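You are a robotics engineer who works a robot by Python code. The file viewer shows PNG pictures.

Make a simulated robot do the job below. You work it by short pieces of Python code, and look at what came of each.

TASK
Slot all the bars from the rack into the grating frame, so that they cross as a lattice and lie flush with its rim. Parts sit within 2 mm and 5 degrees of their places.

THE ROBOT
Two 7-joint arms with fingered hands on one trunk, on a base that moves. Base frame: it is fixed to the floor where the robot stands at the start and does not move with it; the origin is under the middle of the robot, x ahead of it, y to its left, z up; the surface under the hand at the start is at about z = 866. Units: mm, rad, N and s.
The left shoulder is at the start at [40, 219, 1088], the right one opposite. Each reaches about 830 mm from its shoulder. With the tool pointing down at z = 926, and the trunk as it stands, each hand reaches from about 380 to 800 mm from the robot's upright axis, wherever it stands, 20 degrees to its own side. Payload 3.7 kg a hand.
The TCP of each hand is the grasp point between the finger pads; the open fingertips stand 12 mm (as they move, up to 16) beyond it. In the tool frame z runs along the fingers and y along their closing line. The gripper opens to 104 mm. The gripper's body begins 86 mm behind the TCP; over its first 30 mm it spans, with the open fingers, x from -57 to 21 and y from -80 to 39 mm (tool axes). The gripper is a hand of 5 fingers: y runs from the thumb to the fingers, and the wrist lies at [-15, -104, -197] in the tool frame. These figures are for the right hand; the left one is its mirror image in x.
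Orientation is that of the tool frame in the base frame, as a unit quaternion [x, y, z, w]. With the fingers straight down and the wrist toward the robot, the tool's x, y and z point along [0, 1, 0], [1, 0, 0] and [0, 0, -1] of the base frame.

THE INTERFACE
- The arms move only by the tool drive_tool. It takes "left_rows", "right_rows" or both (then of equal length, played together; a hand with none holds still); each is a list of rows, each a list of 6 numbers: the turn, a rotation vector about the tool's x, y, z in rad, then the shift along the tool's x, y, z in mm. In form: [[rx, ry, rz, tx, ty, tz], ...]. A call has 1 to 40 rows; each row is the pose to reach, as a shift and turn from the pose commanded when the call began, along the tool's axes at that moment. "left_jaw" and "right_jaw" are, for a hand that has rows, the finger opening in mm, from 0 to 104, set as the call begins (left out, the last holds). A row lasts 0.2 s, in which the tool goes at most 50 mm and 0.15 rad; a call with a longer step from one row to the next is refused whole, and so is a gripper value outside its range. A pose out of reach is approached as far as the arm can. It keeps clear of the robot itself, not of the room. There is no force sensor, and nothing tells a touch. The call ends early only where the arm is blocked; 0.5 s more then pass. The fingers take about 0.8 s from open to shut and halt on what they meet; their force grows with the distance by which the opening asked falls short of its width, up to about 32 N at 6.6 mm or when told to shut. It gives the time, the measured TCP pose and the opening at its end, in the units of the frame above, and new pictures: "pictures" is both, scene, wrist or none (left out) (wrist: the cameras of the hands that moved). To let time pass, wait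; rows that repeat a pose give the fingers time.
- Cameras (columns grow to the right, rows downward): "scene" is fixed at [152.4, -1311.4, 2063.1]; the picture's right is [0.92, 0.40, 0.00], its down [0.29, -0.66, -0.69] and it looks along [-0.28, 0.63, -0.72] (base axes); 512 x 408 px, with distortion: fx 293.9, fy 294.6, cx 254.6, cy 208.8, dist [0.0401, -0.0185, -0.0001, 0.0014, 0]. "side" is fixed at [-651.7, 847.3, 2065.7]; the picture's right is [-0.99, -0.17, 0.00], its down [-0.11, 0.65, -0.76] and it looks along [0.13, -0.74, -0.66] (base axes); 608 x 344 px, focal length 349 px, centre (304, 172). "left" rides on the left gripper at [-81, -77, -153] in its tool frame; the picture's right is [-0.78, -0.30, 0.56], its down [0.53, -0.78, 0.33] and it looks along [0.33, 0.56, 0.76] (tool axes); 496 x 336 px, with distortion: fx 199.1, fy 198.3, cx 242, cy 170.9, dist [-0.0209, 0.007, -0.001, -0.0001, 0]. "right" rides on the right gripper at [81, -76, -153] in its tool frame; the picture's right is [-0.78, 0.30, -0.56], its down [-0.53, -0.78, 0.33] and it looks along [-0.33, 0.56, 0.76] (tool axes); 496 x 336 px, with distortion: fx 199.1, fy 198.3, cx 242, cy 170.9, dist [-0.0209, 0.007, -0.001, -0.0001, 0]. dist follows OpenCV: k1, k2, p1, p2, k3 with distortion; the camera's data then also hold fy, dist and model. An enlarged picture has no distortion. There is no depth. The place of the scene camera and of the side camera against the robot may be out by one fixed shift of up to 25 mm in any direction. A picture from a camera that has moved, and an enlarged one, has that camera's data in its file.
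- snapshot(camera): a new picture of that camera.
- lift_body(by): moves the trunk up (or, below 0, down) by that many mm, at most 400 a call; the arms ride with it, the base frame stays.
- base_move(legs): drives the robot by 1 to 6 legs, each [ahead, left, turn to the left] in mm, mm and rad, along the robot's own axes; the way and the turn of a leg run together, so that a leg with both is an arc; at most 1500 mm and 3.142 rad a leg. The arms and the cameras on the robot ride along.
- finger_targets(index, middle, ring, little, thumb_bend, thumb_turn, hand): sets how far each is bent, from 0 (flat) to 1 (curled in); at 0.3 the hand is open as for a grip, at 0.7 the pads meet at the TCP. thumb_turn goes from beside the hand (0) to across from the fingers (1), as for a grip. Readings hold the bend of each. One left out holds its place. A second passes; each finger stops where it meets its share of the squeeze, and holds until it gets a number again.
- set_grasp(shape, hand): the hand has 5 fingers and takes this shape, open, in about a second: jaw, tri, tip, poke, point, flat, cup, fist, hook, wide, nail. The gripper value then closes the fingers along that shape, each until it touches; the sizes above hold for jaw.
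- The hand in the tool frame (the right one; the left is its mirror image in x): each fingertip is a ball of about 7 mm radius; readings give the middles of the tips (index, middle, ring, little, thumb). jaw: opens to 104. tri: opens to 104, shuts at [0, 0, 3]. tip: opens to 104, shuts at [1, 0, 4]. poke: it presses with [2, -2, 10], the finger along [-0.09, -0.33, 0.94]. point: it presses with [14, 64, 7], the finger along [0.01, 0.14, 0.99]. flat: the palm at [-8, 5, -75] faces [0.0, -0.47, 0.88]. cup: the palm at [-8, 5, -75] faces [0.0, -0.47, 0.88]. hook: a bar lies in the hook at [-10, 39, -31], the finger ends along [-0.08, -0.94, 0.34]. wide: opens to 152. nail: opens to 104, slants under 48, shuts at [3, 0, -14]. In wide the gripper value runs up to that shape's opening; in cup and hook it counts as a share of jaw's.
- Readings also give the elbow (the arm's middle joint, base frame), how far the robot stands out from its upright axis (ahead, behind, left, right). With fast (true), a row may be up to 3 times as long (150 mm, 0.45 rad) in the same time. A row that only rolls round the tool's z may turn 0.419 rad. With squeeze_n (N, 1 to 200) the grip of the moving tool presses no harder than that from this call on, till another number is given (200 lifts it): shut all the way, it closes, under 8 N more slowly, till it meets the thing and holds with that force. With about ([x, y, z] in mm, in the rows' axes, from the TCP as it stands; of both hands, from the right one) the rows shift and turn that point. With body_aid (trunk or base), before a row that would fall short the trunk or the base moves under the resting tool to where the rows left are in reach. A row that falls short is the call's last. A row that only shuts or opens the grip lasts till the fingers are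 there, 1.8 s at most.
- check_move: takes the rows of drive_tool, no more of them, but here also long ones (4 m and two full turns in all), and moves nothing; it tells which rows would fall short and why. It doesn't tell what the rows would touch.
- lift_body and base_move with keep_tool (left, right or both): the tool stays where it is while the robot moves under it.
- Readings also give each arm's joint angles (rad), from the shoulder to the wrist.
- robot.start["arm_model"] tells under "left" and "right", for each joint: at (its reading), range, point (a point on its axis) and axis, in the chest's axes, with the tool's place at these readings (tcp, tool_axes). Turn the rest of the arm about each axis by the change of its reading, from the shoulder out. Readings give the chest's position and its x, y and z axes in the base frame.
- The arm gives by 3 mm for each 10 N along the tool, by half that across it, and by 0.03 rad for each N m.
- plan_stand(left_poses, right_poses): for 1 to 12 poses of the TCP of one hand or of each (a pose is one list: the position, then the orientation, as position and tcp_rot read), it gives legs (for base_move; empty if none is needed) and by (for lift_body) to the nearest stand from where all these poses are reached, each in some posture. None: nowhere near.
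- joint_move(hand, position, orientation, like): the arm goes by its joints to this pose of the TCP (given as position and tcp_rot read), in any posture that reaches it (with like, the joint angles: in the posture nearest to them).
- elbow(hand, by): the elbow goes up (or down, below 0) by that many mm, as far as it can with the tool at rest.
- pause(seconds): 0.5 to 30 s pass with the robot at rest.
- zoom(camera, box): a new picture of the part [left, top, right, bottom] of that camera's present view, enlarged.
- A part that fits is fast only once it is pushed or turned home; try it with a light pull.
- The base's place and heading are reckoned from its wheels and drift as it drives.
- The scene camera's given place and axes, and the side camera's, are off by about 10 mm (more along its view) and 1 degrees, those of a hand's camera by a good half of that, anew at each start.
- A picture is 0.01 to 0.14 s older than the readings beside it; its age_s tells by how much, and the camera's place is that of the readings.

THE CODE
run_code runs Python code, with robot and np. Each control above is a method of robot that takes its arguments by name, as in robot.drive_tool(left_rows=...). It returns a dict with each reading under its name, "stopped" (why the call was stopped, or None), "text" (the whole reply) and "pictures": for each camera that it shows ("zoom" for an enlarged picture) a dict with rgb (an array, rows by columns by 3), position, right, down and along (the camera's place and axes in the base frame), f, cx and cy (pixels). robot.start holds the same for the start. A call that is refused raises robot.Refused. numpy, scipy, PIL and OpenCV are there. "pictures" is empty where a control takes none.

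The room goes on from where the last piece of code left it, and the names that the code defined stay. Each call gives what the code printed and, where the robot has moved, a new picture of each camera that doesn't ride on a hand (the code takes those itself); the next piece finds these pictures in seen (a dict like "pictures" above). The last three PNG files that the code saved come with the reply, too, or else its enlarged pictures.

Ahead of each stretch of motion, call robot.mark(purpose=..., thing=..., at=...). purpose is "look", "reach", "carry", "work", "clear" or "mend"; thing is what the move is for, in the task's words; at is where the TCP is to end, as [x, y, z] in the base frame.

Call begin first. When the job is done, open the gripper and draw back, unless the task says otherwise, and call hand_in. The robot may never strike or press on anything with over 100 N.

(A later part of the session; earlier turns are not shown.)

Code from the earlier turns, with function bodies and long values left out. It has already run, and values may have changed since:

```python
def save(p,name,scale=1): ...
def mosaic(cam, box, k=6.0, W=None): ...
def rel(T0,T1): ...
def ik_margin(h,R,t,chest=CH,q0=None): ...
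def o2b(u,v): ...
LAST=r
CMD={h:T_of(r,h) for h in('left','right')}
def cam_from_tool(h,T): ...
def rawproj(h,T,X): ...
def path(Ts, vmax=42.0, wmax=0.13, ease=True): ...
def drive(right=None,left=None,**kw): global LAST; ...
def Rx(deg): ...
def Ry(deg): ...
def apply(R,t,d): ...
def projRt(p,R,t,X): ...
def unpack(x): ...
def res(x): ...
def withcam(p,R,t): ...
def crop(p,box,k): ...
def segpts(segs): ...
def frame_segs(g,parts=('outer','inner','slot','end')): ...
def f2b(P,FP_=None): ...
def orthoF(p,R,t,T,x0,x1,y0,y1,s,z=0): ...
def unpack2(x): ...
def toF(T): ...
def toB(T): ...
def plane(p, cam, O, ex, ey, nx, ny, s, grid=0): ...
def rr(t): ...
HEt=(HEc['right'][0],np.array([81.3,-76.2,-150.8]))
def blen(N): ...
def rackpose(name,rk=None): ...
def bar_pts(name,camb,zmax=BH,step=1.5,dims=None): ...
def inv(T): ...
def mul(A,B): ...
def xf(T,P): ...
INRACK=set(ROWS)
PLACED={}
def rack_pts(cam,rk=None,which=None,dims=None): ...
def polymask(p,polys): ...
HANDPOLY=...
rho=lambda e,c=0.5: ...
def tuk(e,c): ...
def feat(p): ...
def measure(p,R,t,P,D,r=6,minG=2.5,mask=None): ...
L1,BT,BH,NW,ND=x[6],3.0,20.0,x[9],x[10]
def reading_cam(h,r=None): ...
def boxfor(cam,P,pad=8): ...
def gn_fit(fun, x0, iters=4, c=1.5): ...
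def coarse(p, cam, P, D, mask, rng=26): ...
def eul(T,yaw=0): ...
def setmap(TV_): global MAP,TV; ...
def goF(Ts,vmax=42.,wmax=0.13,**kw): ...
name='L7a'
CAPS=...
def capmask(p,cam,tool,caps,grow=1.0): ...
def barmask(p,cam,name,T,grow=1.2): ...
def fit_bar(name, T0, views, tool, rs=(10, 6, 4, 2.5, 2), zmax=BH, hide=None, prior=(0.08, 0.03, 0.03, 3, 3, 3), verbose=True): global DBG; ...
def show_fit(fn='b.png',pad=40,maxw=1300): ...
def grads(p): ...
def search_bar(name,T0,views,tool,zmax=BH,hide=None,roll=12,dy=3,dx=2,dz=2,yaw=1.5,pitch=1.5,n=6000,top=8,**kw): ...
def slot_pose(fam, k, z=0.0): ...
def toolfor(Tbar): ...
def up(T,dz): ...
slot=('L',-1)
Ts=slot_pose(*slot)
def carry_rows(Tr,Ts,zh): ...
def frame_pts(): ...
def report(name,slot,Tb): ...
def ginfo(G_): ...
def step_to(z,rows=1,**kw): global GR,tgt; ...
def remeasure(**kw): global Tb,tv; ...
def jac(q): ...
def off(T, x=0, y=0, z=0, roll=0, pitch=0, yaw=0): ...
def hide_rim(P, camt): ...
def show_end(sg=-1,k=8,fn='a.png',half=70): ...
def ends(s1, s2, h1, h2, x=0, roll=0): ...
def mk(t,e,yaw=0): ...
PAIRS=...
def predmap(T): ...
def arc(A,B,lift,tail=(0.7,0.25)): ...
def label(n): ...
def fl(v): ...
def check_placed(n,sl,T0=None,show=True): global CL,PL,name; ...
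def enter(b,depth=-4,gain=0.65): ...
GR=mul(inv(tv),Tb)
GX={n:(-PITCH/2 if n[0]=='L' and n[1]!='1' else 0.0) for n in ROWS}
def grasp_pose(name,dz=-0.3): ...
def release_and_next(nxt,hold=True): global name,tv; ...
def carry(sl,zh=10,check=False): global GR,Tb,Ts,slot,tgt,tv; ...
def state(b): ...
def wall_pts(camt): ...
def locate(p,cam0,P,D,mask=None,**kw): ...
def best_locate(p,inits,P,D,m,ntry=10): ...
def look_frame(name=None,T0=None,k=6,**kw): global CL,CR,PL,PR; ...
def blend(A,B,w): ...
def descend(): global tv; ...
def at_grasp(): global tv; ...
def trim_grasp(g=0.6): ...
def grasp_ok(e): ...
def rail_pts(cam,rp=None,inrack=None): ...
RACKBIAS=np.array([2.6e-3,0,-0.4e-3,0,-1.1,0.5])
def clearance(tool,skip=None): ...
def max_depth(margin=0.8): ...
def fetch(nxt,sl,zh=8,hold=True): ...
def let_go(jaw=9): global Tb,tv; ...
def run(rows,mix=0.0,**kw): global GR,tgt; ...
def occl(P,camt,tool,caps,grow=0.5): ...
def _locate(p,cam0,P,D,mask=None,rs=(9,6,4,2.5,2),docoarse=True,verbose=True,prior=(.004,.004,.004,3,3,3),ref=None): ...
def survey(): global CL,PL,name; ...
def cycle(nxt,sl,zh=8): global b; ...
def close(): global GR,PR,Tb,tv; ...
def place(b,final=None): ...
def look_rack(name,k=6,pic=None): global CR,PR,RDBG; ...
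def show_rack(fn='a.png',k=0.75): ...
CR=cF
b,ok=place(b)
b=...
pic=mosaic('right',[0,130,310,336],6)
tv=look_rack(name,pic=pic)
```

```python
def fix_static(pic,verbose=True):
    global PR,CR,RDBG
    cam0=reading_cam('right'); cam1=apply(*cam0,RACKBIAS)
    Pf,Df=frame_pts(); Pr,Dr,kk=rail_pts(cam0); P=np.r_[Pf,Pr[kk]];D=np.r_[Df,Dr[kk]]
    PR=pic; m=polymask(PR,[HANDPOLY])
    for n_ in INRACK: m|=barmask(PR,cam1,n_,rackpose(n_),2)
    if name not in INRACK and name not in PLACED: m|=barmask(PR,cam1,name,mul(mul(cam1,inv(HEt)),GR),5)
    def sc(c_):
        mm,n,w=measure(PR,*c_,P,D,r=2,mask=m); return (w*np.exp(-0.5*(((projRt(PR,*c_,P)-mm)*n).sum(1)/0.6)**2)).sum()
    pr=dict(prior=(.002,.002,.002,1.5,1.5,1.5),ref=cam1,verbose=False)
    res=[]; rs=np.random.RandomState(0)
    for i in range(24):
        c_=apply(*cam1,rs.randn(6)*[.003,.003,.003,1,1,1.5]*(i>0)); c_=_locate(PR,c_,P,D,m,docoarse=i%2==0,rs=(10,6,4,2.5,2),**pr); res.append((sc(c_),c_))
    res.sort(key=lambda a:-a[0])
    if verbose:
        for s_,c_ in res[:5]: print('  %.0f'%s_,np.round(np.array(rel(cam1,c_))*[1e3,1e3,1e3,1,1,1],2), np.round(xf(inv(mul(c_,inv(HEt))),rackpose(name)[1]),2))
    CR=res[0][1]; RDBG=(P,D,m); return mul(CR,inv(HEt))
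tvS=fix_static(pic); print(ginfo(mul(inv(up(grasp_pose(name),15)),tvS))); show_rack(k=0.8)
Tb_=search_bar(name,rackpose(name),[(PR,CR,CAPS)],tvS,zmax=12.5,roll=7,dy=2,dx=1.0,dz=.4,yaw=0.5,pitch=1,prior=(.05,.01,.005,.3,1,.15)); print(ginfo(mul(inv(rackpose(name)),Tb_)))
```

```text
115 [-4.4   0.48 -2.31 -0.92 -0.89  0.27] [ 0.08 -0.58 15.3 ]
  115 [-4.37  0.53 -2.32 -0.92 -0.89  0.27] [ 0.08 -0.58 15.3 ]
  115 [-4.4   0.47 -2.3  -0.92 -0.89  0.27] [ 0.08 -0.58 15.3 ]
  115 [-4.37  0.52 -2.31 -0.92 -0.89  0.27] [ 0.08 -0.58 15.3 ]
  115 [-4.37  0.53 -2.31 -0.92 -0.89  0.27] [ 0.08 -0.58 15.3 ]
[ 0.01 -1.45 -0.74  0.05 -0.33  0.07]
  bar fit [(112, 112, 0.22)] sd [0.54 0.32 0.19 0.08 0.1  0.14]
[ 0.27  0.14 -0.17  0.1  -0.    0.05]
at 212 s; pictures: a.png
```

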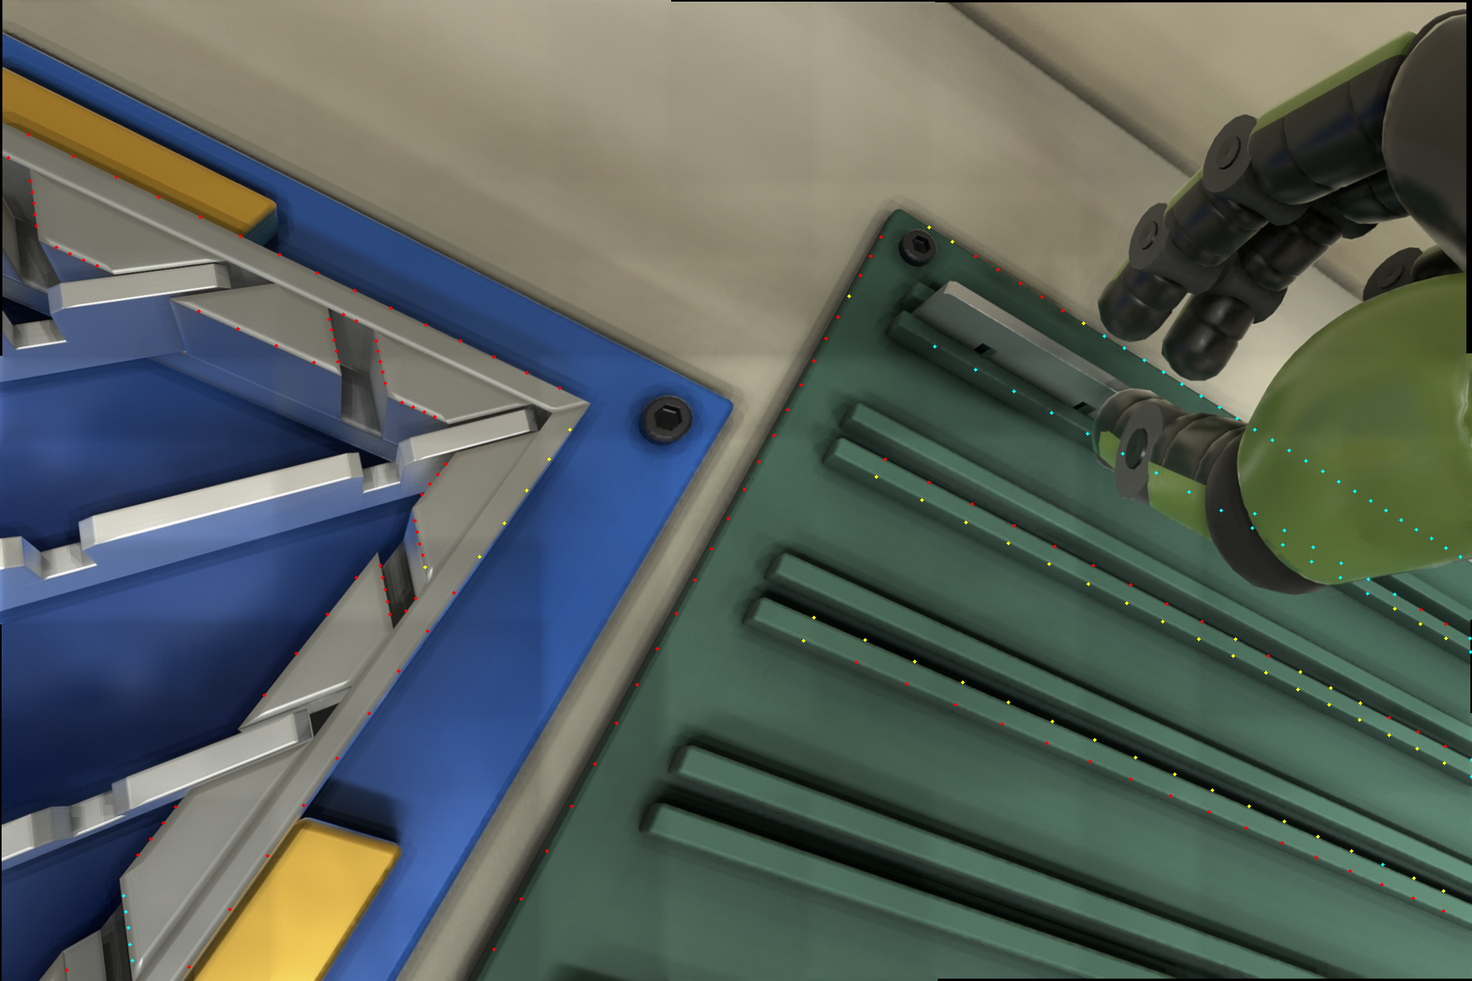

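```python
tv=tvS; PAIRS[-1]=(CMD['right'],tv)
_look_rack_old=look_rack
def look_rack(name,k=6,pic=None):
    if pic is None and rackpose(name)[1] is not None and toB(rackpose(name))[1][0]>560: pic=mosaic('right',[0,130,310,336],6)
    return _look_rack_old(name,k,pic)
e=descend(); print(e, grasp_ok(e))
if grasp_ok(e):
    close(); b=carry(('U',3),7,check=True)
```

```text
right t 213.2 cmd [ 631.17 -108.98  882.76] read [630.6, -106.9, 885.0] err mrad [-2.4 -7.6 -3.5] gap 9.7
  rack fix score 139 vs readings [-1.07 -0.46  1.26 -1.27 -0.32 -0.25]  bar in tool [-0.48 -0.04 -1.18]
  grasp err [ 0.48  0.08  0.88 -0.02 -0.11  0.06] [[8.9, 11.5, 4.3], [-8.1, 11.1, 3.0]] [0.2, -12.5, 3.2]
[ 0.48  0.08  0.88 -0.02 -0.11  0.06] True
right t 214.1 cmd [ 631.17 -108.98  882.76] read [630.6, -106.9, 885.2] err mrad [-5.1 -7.6 -2.2] gap 2.3
  tips [[8.8, 5.9, 3.2], [-9.5, 5.8, 4.3]] [0.0, -8.3, 1.8]
  bar fit [(105, 101, 0.15)] sd [0.62 0.34 0.21 0.08 0.1  0.14]
  bar in rack [ 0.37 -0.43 -0.47 -1.93  0.88  0.12] in tool [-0.12 -0.4  -1.7   6.09  0.98  0.11]
right t 215.2 cmd [ 631.53 -109.67  915.26] read [630.3, -106.1, 917.9] err mrad [-2.5 -3.1  0. ] gap 2.3
  rack fix score 104 vs readings [-0.95  0.49  0.25  0.04  0.65  0.43]  bar in tool [ 0.75 -4.11 31.61]
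  bar fit [(135, 129, 0.14)] sd [0.24 0.41 0.27 0.23 0.48 0.72]
  lifted, in tool [ 0.46 -0.59 -3.18  6.43  0.03  0.08]
right t 218.0 cmd [559.66  17.57 917.8 ] read [556.4, 20.1, 918.7] err mrad [-6.6 -1.  -5.2] gap 2.3
  q [1.812, 0.143, -1.876, 1.323, -1.951, 1.721, -1.112] [[8.8, 5.9, 3.2], [-8.9, 5.5, 3.4]] [0.2, -7.6, 1.9]
  locate n 119 inl 113 med 0.15
  locate n 313 inl 300 med 0.2
  bar fit [(141, 135, 0.12), (186, 169, 0.13)] sd [0.12 0.14 0.1  0.04 0.07 0.09]
  bottom: side +0.15 -0.40  along -1.67  height +4.28 +4.98 | roll,pitch,yaw [ 0.53 -0.52  0.41]
  in tool [ 0.04  0.27 -1.6   7.19 -0.27  0.34] tool err [-1.08 -1.07  0.78 -0.24 -0.25  0.11]
at 218 s; pictures: scene, side, b.png
```

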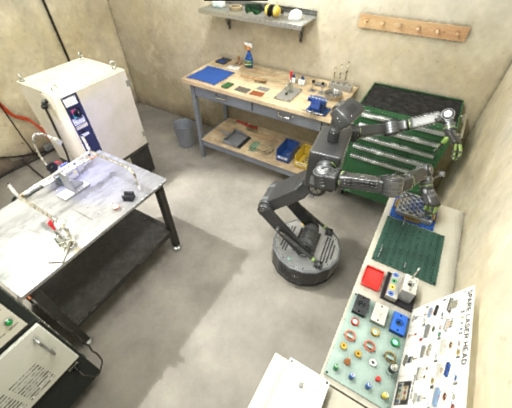

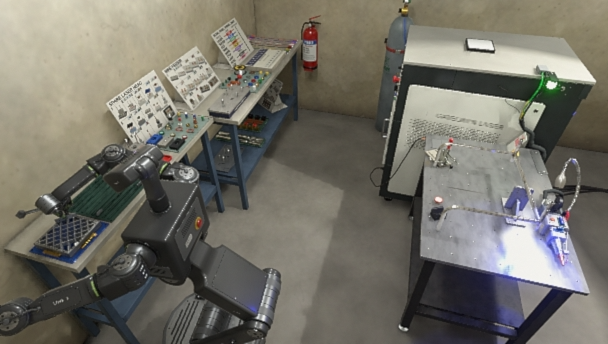

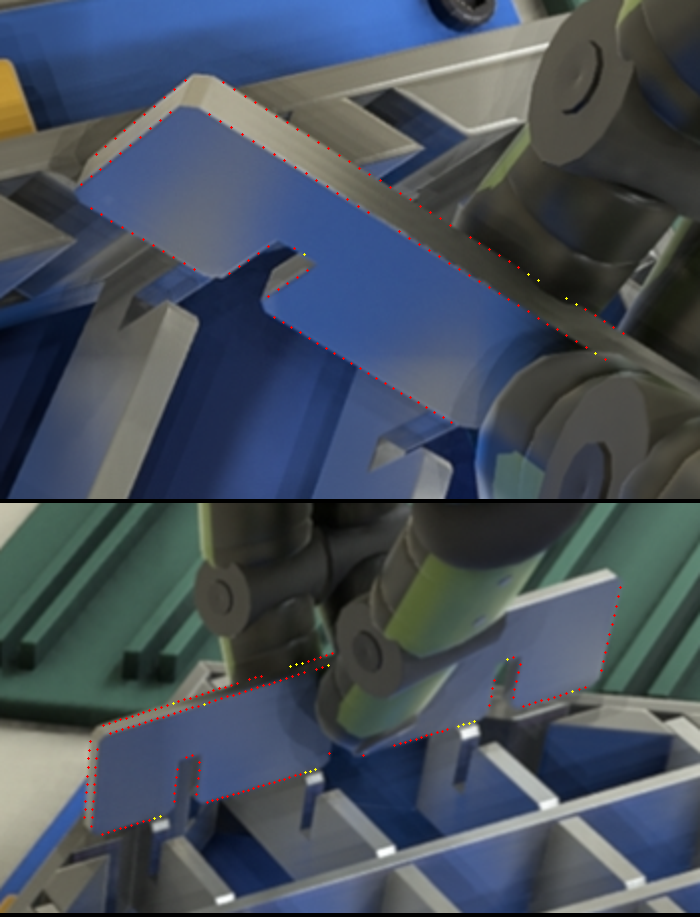

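```python
b,ok=place(b); print(ok)
if ok: b=let_go()
```

```text
right t 218.7 cmd [560.13  18.77 915.45] read [557.6, 21.3, 917.7] err mrad [-0.9  0.  -7.6] gap 2.3
  q [1.808, 0.145, -1.878, 1.335, -1.963, 1.71, -1.101] [[8.8, 5.9, 3.2], [-8.9, 5.5, 3.4]] [0.2, -7.6, 1.9]
  locate n 109 inl 105 med 0.15
  locate n 300 inl 287 med 0.2
  bar fit [(139, 134, 0.12), (182, 172, 0.12)] sd [0.11 0.13 0.1  0.04 0.07 0.08]
  bottom: side -0.96 -0.68  along +0.18  height +2.77 +2.46 | roll,pitch,yaw [ 0.23  0.23 -0.2 ]
  in tool [ 0.11  0.16 -1.81  7.08 -0.1   0.24] tool err [ 0.05 -0.39  0.13  0.34  0.09 -0.08]
right t 219.8 cmd [560.28  18.53 911.13] read [557.9, 19.8, 913.8] err mrad [-5.8 -1.4 -1.3] gap 2.2
  q [1.801, 0.136, -1.887, 1.321, -1.969, 1.712, -1.096] [[8.8, 5.9, 3.2], [-8.9, 5.5, 3.4]] [0.2, -7.6, 1.9]
  locate n 99 inl 91 med 0.13
  locate n 297 inl 285 med 0.2
  bar fit [(134, 127, 0.11), (160, 152, 0.13)] sd [0.13 0.14 0.11 0.04 0.08 0.09]
  bottom: side +0.51 +0.52  along +1.18  height -0.35 -1.35 | roll,pitch,yaw [ 0.76  0.74 -0.01]
  in tool [ 0.02  0.24 -1.82  8.13  0.63 -0.03] tool err [ 0.93  1.28 -0.67 -0.28 -0.02  0.38]
CONTACT
right t 220.9 cmd [559.33  18.69 908.19] read [558.2, 21.1, 910.7] err mrad [-1.2 -0.2  1.4] gap 2.1
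  q [1.796, 0.124, -1.894, 1.314, -1.969, 1.721, -1.1] [[8.8, 5.9, 3.2], [-8.9, 5.5, 3.4]] [0.2, -7.6, 1.9]
  locate n 92 inl 91 med 0.21
  locate n 297 inl 283 med 0.2
  bar fit [(126, 121, 0.16), (150, 134, 0.17)] sd [0.13 0.18 0.14 0.05 0.09 0.1 ]
  bottom: side -0.59 -0.81  along +0.48  height -4.27 -3.20 | roll,pitch,yaw [-0.69 -0.79  0.16]
  in tool [-0.19  0.65 -0.9   7.37  0.05  0.03] tool err [ 0.67 -1.39 -1.14  0.06 -0.23  0.04]
right t 221.6 cmd [559.31  17.76 905.93] read [557.0, 21.6, 908.6] err mrad [-4.7  4.1 -3.6] gap 0.3
  q [1.794, 0.14, -1.89, 1.332, -1.974, 1.707, -1.089] [[8.8, 5.9, 3.2], [-8.5, 5.6, 4.0]] [-1.5, -7.0, 3.1]
  locate n 101 inl 97 med 0.1
  locate n 296 inl 283 med 0.2
  bar fit [(123, 115, 0.12), (142, 131, 0.13)] sd [0.13 0.19 0.14 0.05 0.08 0.11]
  bottom: side +0.30 +0.10  along +0.09  height -5.25 -6.42 | roll,pitch,yaw [-1.79  0.86  0.17]
  in tool [-0.32 -0.26 -1.31  5.61  0.62  0.46] tool err [-0.22  0.73  0.23 -0.03  0.3  -0.24]
True
right t 222.8 cmd [559.31  17.76 905.93] read [557.3, 21.1, 908.5] err mrad [-4.   2.1 -1.2] gap 7.8
  bar fit [(78, 78, 0.13), (68, 68, 0.19)] sd [0.16 0.31 0.26 1.   0.12 0.14]
  share 0.97  bottom: side +0.03 +0.06  along +0.42  height -19.93 -20.27 | roll,pitch,yaw [-0.21  0.25 -0.02]
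at 223 s; pictures: scene, side, b.png
```

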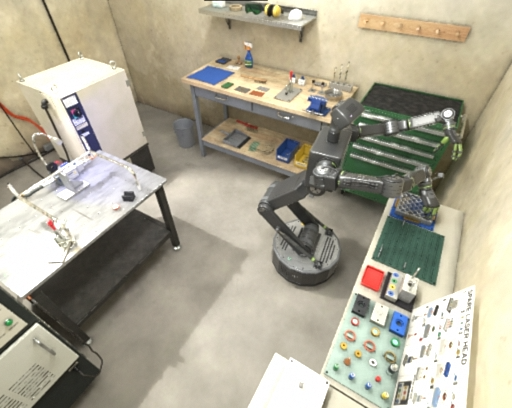

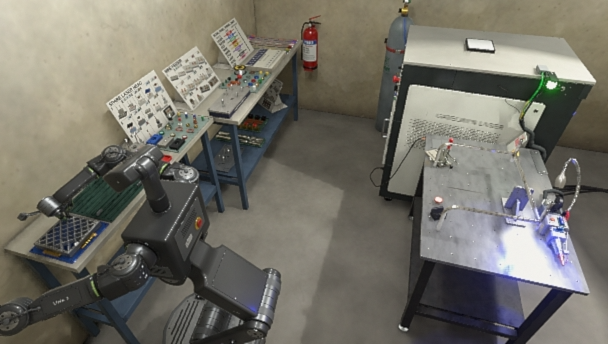

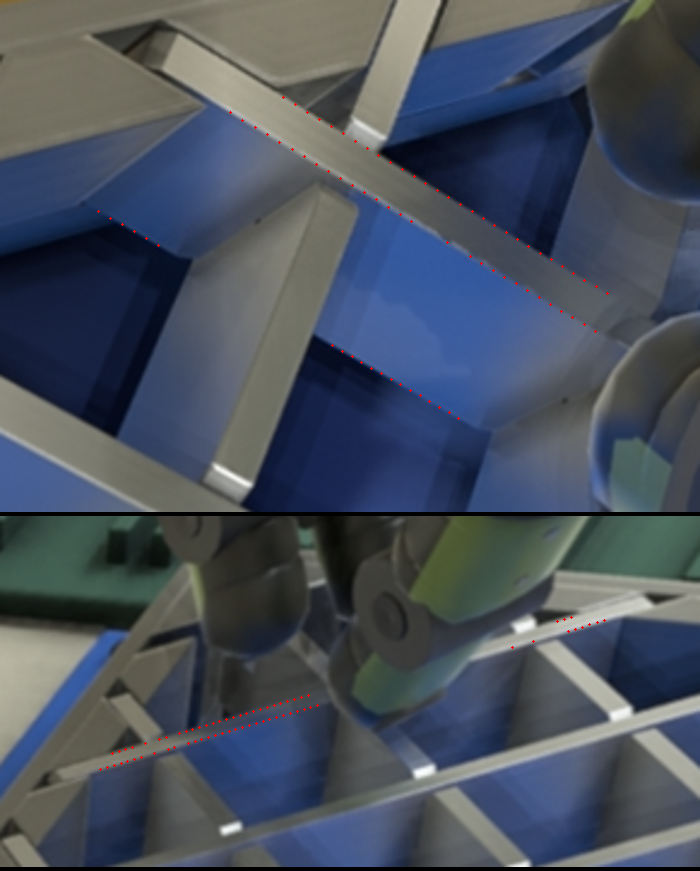

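```python
PLACED[name]=(slot,Ts)
release_and_next('U3a',False); show_rack()
```

```text
right t 223.7 cmd [559.31  17.76 910.93] read [557.5, 21.0, 913.8] err mrad [-2.2  2.9 -3.7] gap 7.8
right t 226.9 cmd [ 374.97 -292.86  898.75] read [375.2, -292.0, 901.3] err mrad [-4.7 -0.2 -0.9] gap 7.8
  rack fix score 447 vs readings [-0.46 -1.58 -0.47 -0.5  -0.85  1.62]  bar in tool [ 0.52 -3.6  14.52]
  hover err [-0.56  1.53  0.03 -0.08  0.06  0.36]
at 227 s; pictures: scene, side, a.png
```

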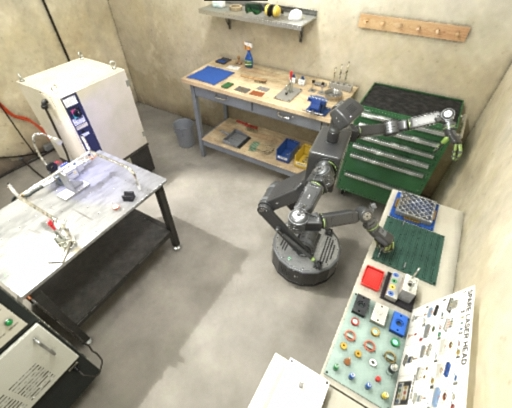

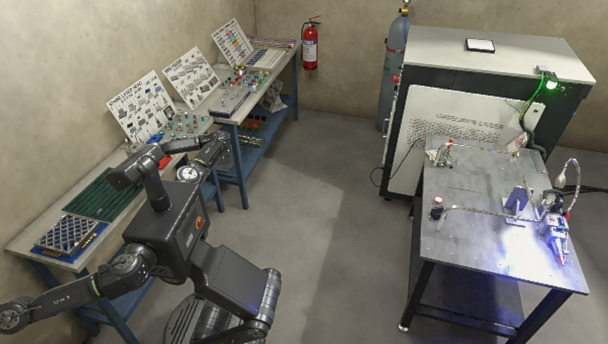

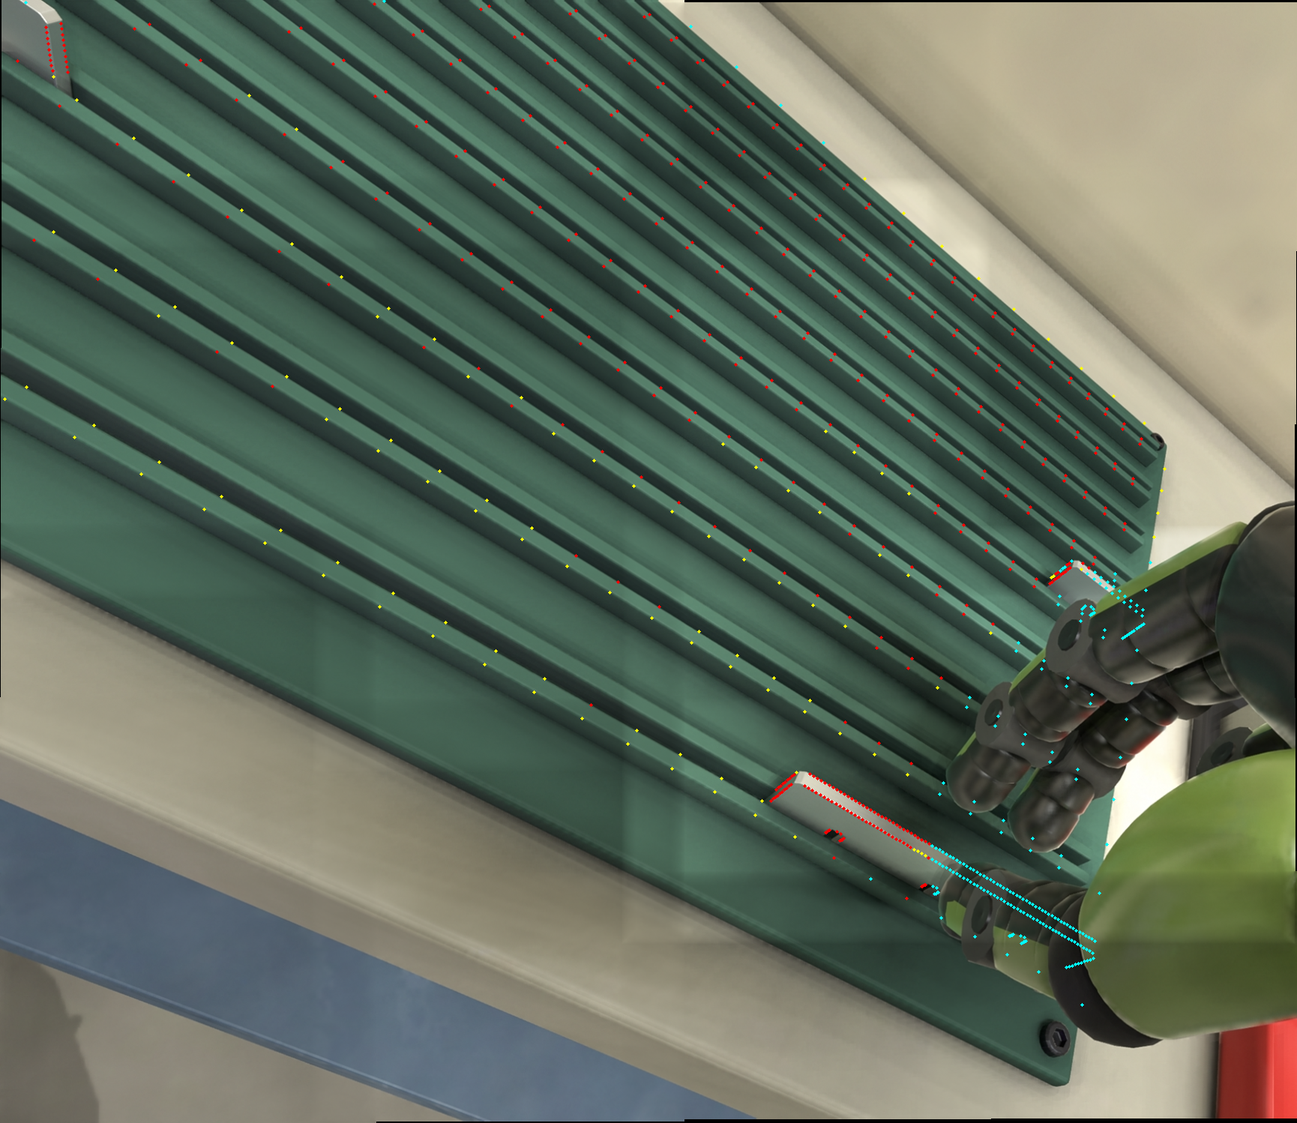

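```python
e=descend(); print(e, grasp_ok(e))
if grasp_ok(e):
    close(); b=carry(('U',-3),7.5,check=True)
```

```text
right t 228.0 cmd [ 374.11 -292.43  883.66] read [373.9, -291.1, 885.8] err mrad [-4.2 -0.5 -5.7] gap 7.8
  rack fix score 412 vs readings [-0.5   0.81 -0.61 -0.26 -0.67  1.61]  bar in tool [ 0.06  0.49 -1.01]
  grasp err [-0.06 -0.45  0.71 -0.06  0.12 -0.12] [[9.1, 12.6, 4.0], [-9.3, 11.3, 3.4]] [0.0, -11.9, 3.2]
[-0.06 -0.45  0.71 -0.06  0.12 -0.12] True
right t 229.1 cmd [ 374.11 -292.43  883.66] read [373.8, -291.1, 885.6] err mrad [-4.2 -0.5 -5.7] gap 0.2
  tips [[9.0, 7.0, 3.7], [-9.7, 6.8, 3.9]] [-0.1, -6.6, 3.6]
  bar fit [(110, 104, 0.16)] sd [0.66 0.33 0.2  0.07 0.1  0.15]
  bar in rack [-0.6   0.35  0.12 -2.89 -0.1   0.14] in tool [-0.54  0.82 -0.84  5.16 -0.22  0.26]
right t 230.1 cmd [ 373.89 -291.85  916.81] read [373.7, -290.5, 918.3] err mrad [-10.5   1.6  -0.7] gap 0.2
  rack fix score 333 vs readings [ 0.89  0.16 -0.75 -2.3  -1.07 -0.31]  bar in tool [-2.45 -2.53 30.87]
  bar fit [(141, 129, 0.12)] sd [0.21 0.36 0.24 0.19 0.42 0.63]
  lifted, in tool [-0.52  0.58 -1.55  4.64  0.14  0.67]
right t 233.6 cmd [463.71 141.26 920.89] read [460.9, 141.3, 922.8] err mrad [-5.   5.5 -6.1] gap 0.2
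  q [1.826, -0.117, -1.792, 1.382, -1.806, 1.881, -0.846] [[7.5, 7.0, 4.4], [-9.5, 6.2, 3.8]] [-0.8, -6.9, 3.3]
  locate n 262 inl 246 med 0.16
  locate n 269 inl 258 med 0.14
  bar fit [(141, 124, 0.11), (141, 132, 0.13)] sd [0.11 0.29 0.2  0.06 0.12 0.17]
  bottom: side +1.33 +0.92  along -1.28  height +8.07 +9.31 | roll,pitch,yaw [ 0.04 -0.91  0.3 ]
  in tool [-0.46  0.64 -1.59  4.76 -0.91  1.05] tool err [-1.03  1.17 -1.05 -0.08  0.13 -0.11]
at 234 s; pictures: scene, side, b.png
```

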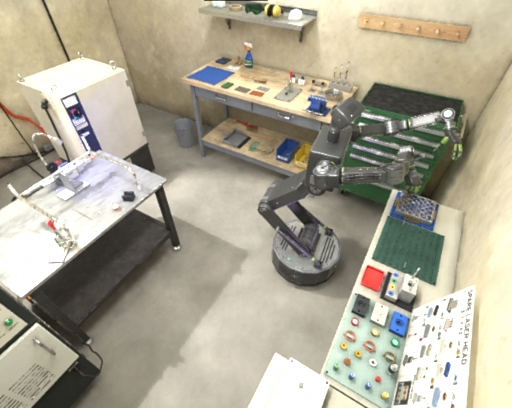

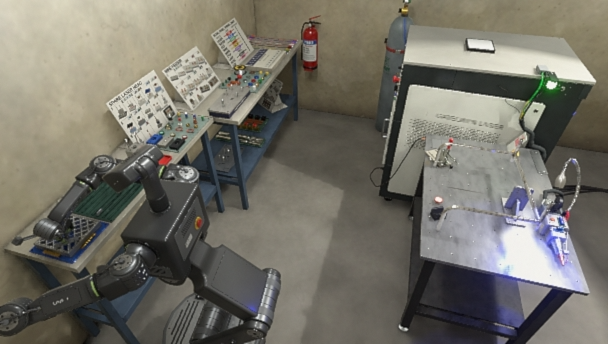

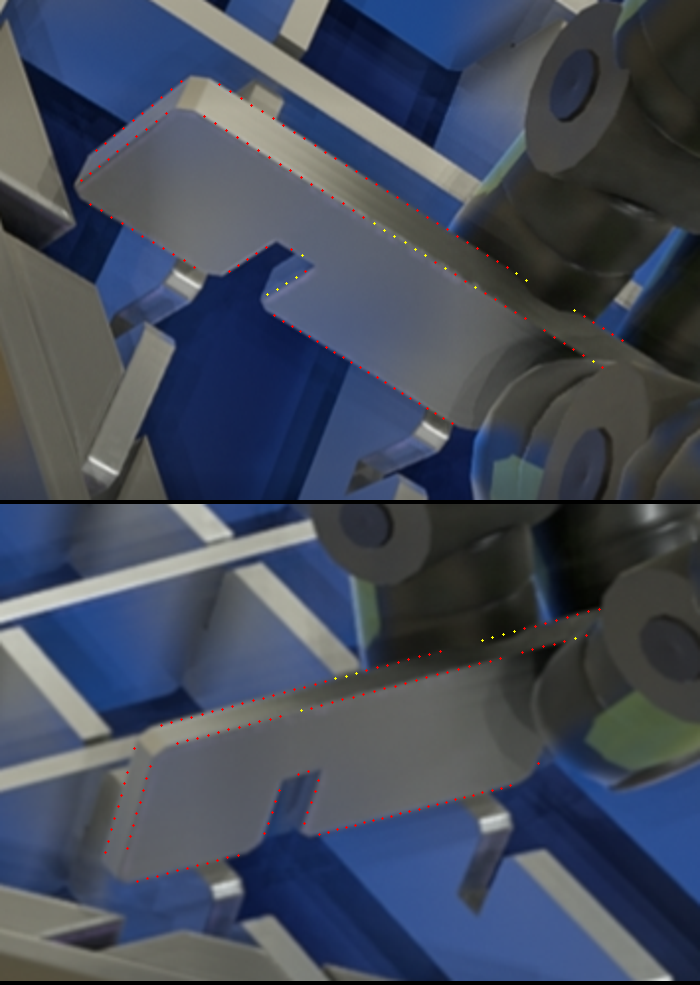

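```python
b,ok=place(b); print(ok)
if ok: b=let_go()
```

```text
right t 234.6 cmd [463.88 142.04 915.21] read [462.4, 142.2, 917.5] err mrad [-5.7  0.3  0.8] gap 0.2
  q [1.761, -0.108, -1.749, 1.389, -1.888, 1.918, -0.841] [[7.5, 7.0, 4.4], [-9.5, 6.2, 3.8]] [-0.8, -6.9, 3.3]
  locate n 249 inl 231 med 0.14
  locate n 248 inl 240 med 0.13
  bar fit [(141, 125, 0.11), (145, 136, 0.15)] sd [0.11 0.27 0.19 0.06 0.13 0.18]
  bottom: side +1.57 +1.25  along +0.23  height +2.11 +2.39 | roll,pitch,yaw [-0.15 -0.2   0.24]
  in tool [-0.44  0.61 -1.62  4.78 -0.83  0.96] tool err [ 0.25  1.12  0.48 -0.16 -0.31  0.3 ]
right t 235.2 cmd [463.24 142.51 914.58] read [462.3, 144.0, 916.6] err mrad [-5.8  1.8 -4.2] gap 0.2
  q [1.761, -0.105, -1.747, 1.396, -1.89, 1.911, -0.84] [[7.5, 7.0, 4.4], [-9.5, 6.2, 3.8]] [-0.8, -6.9, 3.3]
  wide search
  locate n 242 inl 227 med 0.15
  locate n 251 inl 241 med 0.13
  bar fit [(139, 124, 0.14), (147, 140, 0.17)] sd [0.11 0.3  0.21 0.06 0.13 0.18]
  bottom: side +0.03 +0.27  along +0.42  height +2.09 +1.91 | roll,pitch,yaw [ 0.05  0.13 -0.18]
  in tool [-0.43  0.61 -1.64  4.74 -0.88  0.98] tool err [ 0.29 -0.39 -0.41  0.09  0.2  -0.24]
right t 236.0 cmd [463.08 142.35 910.88] read [461.5, 143.4, 912.5] err mrad [-4.9  4.3 -5.8] gap 0.2
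  q [1.754, -0.106, -1.754, 1.396, -1.894, 1.908, -0.836] [[7.5, 7.0, 4.4], [-9.5, 6.2, 3.8]] [-0.8, -6.9, 3.3]
  locate n 236 inl 224 med 0.14
  locate n 242 inl 233 med 0.13
  bar fit [(131, 114, 0.14), (131, 124, 0.14)] sd [0.14 0.29 0.22 0.07 0.14 0.19]
  bottom: side +0.12 -0.19  along +0.76  height -1.25 -3.24 | roll,pitch,yaw [0.15 1.47 0.23]
  in tool [-0.61  0.6  -1.74  4.85  0.58  1.42] tool err [ 0.25 -0.23  0.65  0.02  0.   -0.07]
right t 236.6 cmd [463.01 142.33 907.37] read [461.1, 144.8, 909.4] err mrad [-2.9 -0.1 -2. ] gap 0.2
  q [1.747, -0.12, -1.759, 1.37, -1.885, 1.915, -0.86] [[7.5, 7.0, 4.4], [-9.5, 6.2, 3.8]] [-0.8, -6.9, 3.3]
  locate n 229 inl 217 med 0.15
  locate n 237 inl 230 med 0.12
  bar fit [(116, 105, 0.1), (115, 110, 0.12)] sd [0.15 0.42 0.29 0.08 0.17 0.24]
  bottom: side -0.24 -0.62  along -0.51  height -7.23 -4.60 | roll,pitch,yaw [-0.07 -1.94  0.28]
  in tool [-0.5   0.76 -1.58  4.76 -1.14  1.41] tool err [-0.16 -0.62 -0.02  0.05 -0.24  0.13]
True
right t 237.9 cmd [463.01 142.33 907.37] read [460.9, 144.7, 909.6] err mrad [-2.9 -0.1 -2. ] gap 10.4
  bar fit [(65, 63, 0.06), (60, 58, 0.09)] sd [0.21 0.76 0.48 1.   0.22 0.35]
  share 0.77  bottom: side -0.02 +0.36  along +0.75  height -19.78 -20.38 | roll,pitch,yaw [-0.15  0.45 -0.28]
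at 238 s; pictures: scene, side, b.png
```

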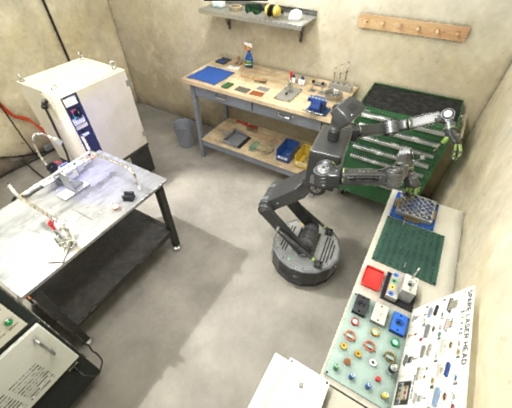

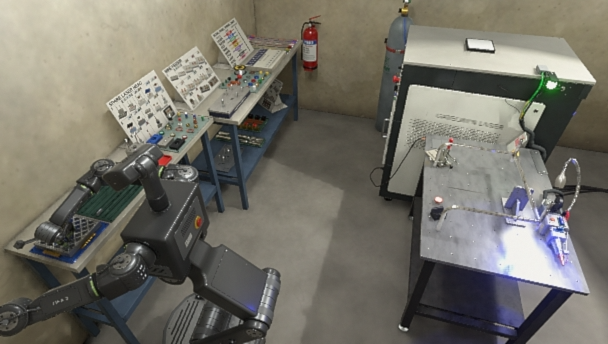

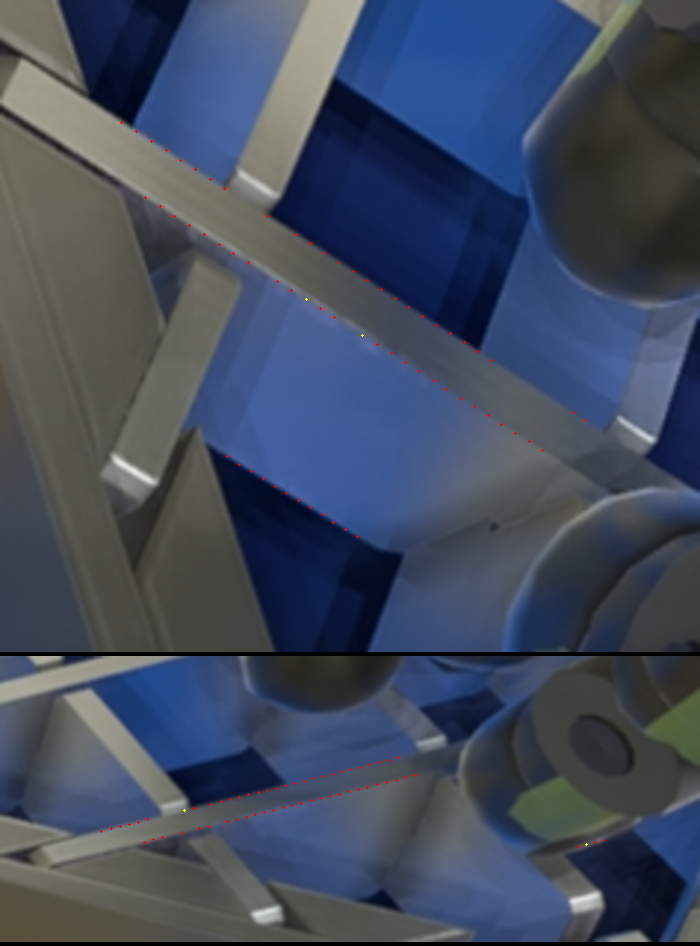

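```python
print(blen(1))
GX['U1a']=GX['U1b']=-3.5; SQ=8
for n_,sl in (('U1b',('U',4)),('U1a',('U',-4))):
    G_=mul(inv(grasp_pose(n_)),rackpose(n_)); S_=slot_pose(*sl)
    print(n_, np.round(toB(rackpose(n_))[1]), np.round(toB(S_)[1]), [round(clearance(mul(up(S_,BH+z),inv(G_)),n_),1) for z in (-4,-6,-8,-10,-12,-14)])
PLACED[name]=(slot,Ts)
release_and_next('U1b',False); show_rack()
```

```text
31.78834271060751
U1b [ 490. -327.  889.] [577.   3. 899.] [np.float64(3.2), np.float64(1.2), np.float64(-0.7), np.float64(-2.7), np.float64(-4.5), np.float64(-6.0)]
U1a [463. -57. 889.] [448. 166. 899.] [np.float64(3.1), np.float64(1.1), np.float64(-0.9), np.float64(-2.9), np.float64(-4.9), np.float64(-6.9)]
right t 238.7 cmd [463.01 142.33 912.37] read [461.8, 143.8, 913.6] err mrad [-4.1 -2.5 -4. ] gap 10.4
right t 242.5 cmd [ 486.74 -336.68  898.59] read [485.8, -333.3, 902.0] err mrad [-2.4  1.6 -2.2] gap 10.4
  rack fix score 194 vs readings [-0.92 -0.36 -0.04  0.47 -0.16  0.87]  bar in tool [ 3.95 -1.63 14.64]
  hover err [-0.53 -0.35 -0.05  0.26  0.3   0.1 ]
at 243 s; pictures: scene, side, a.png
```

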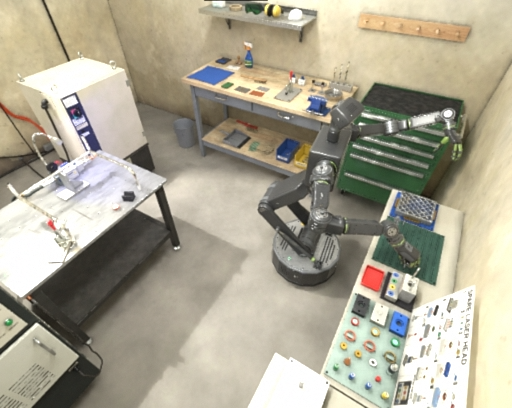

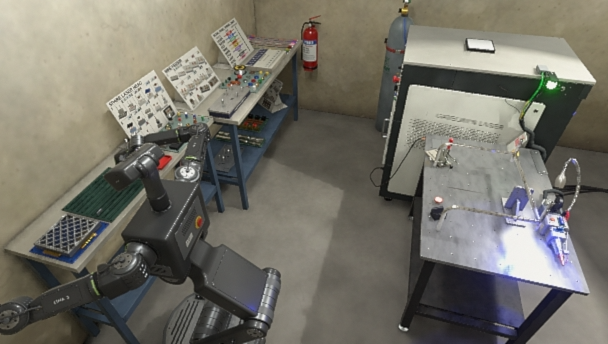

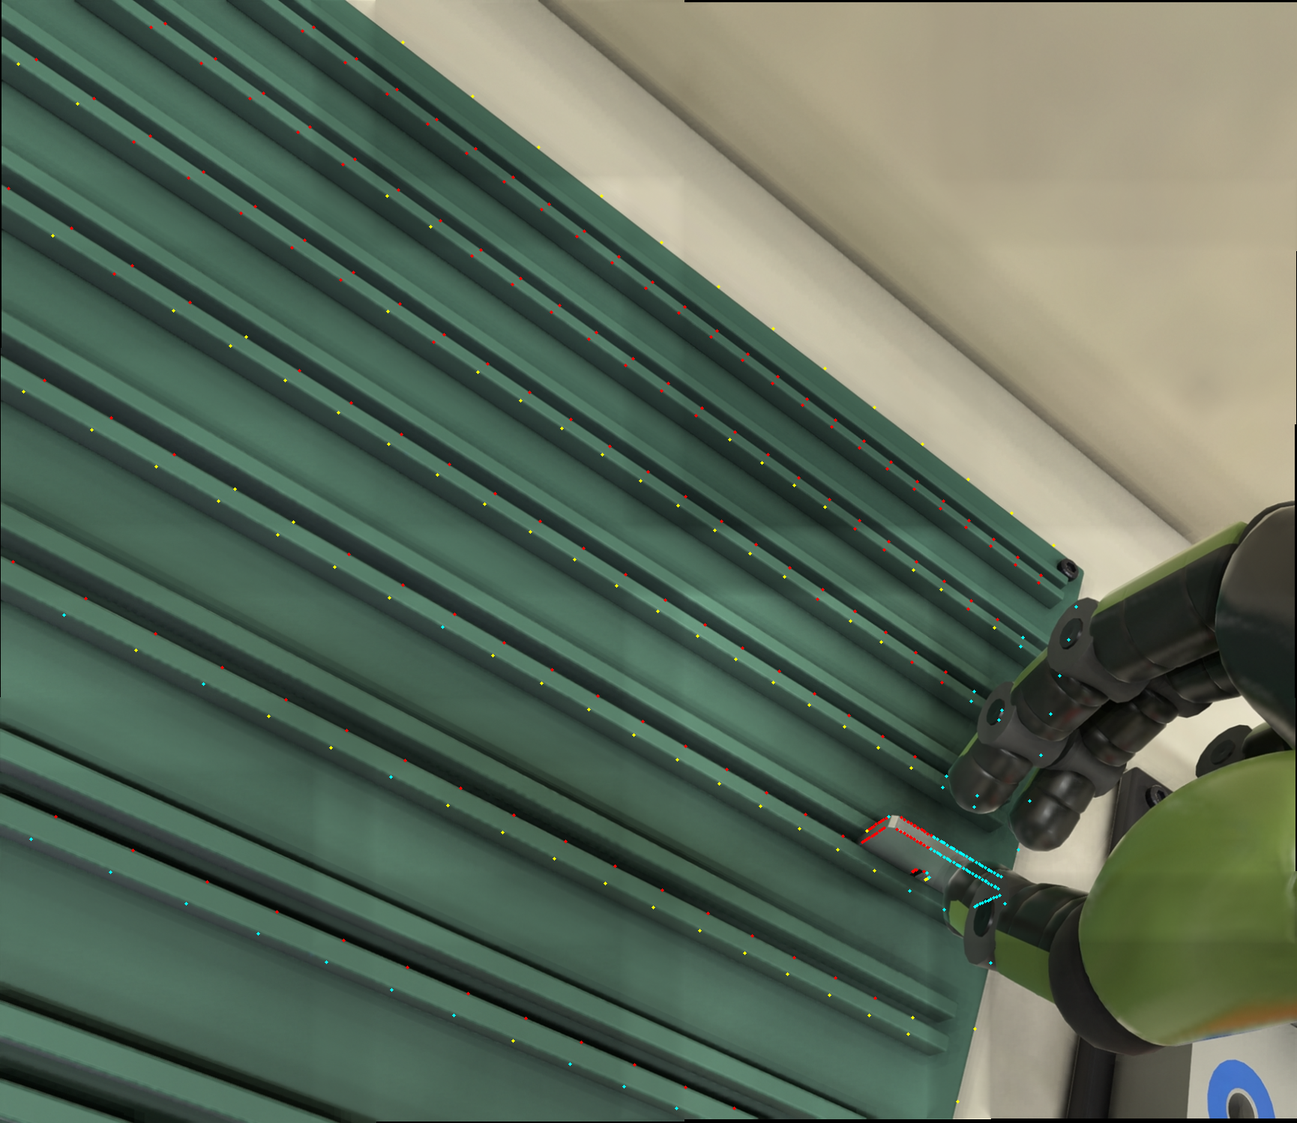

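```python
p=robot.zoom(camera='scene',box=[370,235,450,305])['pictures']['zoom']; save(p,'a.png',1.5)
p=mosaic('right',[200,120,400,336],4); save(p,'b.png',1)
p=robot.zoom(camera='side',box=[115,120,195,180])['pictures']['zoom']; save(p,'c.png',1.5)
print(LAST['right_fingertips'])
for n_ in GX: print(n_,np.round(toB(grasp_pose(n_))[1]),end='; ')
```

```text
[[9.1, 11.0, 4.2], [-8.6, 12.2, 3.4], [-25.5, -7.2, -55.3], [-36.3, -8.2, -61.8], [-0.4, -11.9, 3.2]]
L7a [ 395. -141.  889.]; U3a [ 378. -288.  889.]; U5a [ 428. -106.  889.]; L5a [ 408. -279.  889.]; U1a [462. -61. 889.]; U9 [ 444. -218.  889.]; L3a [487. -99. 889.]; L7b [ 468. -260.  889.]; L1a [520. -69. 889.]; U1b [ 489. -331.  889.]; U7a [ 540. -145.  889.]; L3b [ 520. -318.  889.]; L9 [ 564. -187.  889.]; L1b [ 547. -339.  889.]; L5b [ 599. -139.  889.]; U5b [ 582. -286.  889.]; U3b [ 632. -103.  889.]; U7b [ 614. -264.  889.];
at 243 s; pictures: a.png, b.png, c.png
```

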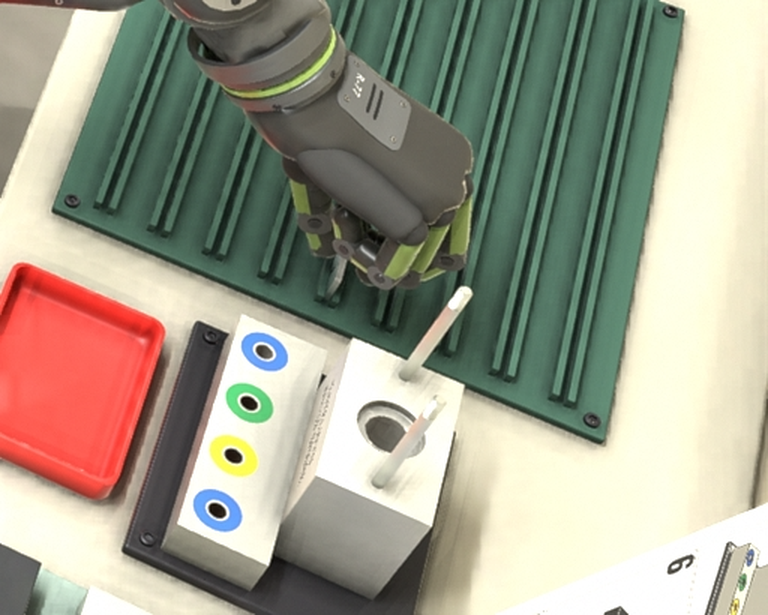

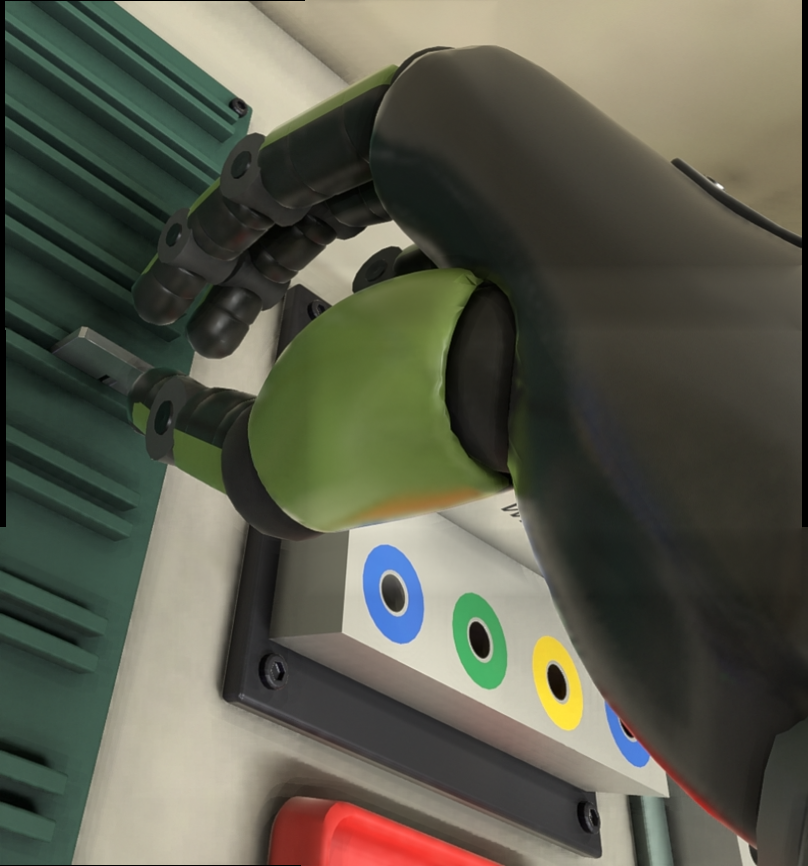

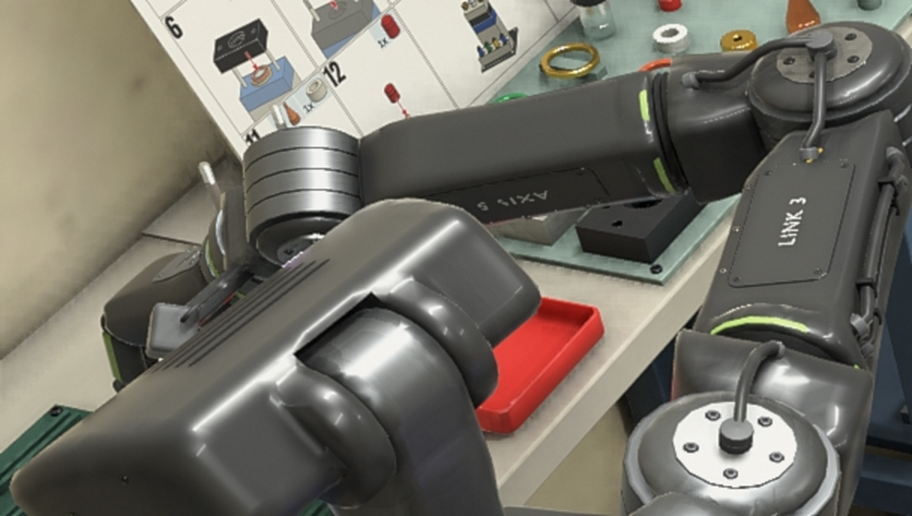

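```python
e=descend(); print(e, grasp_ok(e))
if grasp_ok(e):
    close(); show_fit(maxw=700); b=carry(('U',4),7,check=True)
```

```text
right t 243.4 cmd [ 486.95 -336.45  883.6 ] read [485.5, -333.7, 886.0] err mrad [-3.1 -1.  -3.1] gap 10.4
  rack fix score 166 vs readings [-2.05 -1.05 -0.83  1.25  0.38  0.97]  bar in tool [ 4.92  0.07 -0.78]
  grasp err [-1.42 -0.03  0.47  0.16 -0.12  0.02] [[9.1, 11.0, 4.2], [-8.6, 12.2, 3.4]] [-0.4, -11.9, 3.2]
[-1.42 -0.03  0.47  0.16 -0.12  0.02] True
right t 244.7 cmd [ 486.95 -336.45  883.6 ] read [485.4, -333.7, 886.2] err mrad [-3.1 -1.  -3.1] gap 2.2
  tips [[7.8, 7.7, 2.7], [-9.5, 6.1, 4.4]] [-0.6, -6.2, 1.8]
  bar fit [(56, 44, 0.53)] sd [1.17 0.49 0.26 0.13 0.11 0.15]
  bar in rack [-0.06 -0.06 -0.32 -1.65  0.05  0.56] in tool [ 4.85  0.06 -1.11  6.19  0.14  0.54]
right t 245.7 cmd [ 486.96 -336.5   916.28] read [486.4, -333.5, 920.5] err mrad [-6.4  0.8 -8.7] gap 1.6
  rack fix score 152 vs readings [ 0.24 -0.06  1.16 -1.3   0.39  0.34]  bar in tool [ 3.61 -3.32 32.87]
  bar fit [(64, 55, 0.13)] sd [0.37 0.52 0.45 0.47 0.78 1.2 ]
  lifted, in tool [ 3.47 -0.71 -2.1   5.12  0.23  3.41]
right t 248.7 cmd [573.9   -5.01 919.05] read [572.2, -2.3, 922.0] err mrad [-10.2   5.1  -0.7] gap 1.6
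  q [1.808, 0.215, -1.869, 1.33, -1.981, 1.653, -1.208] [[7.8, 7.7, 2.7], [-7.6, 5.7, 3.8]] [-0.2, -8.7, 2.3]
  locate n 90 inl 79 med 0.1
  locate n 331 inl 311 med 0.18
  bar fit [(63, 59, 0.13), (73, 68, 0.15)] sd [0.2  0.33 0.35 0.08 0.12 0.13]
  bottom: side +1.41 +1.11  along -0.42  height +5.79 +5.63 | roll,pitch,yaw [0.47 0.37 0.66]
  in tool [ 2.62  0.38 -0.13  5.81  0.29  3.94] tool err [ 0.23  0.18 -0.54 -0.25  0.28  0.16]
at 249 s; pictures: scene, side, b.png
```

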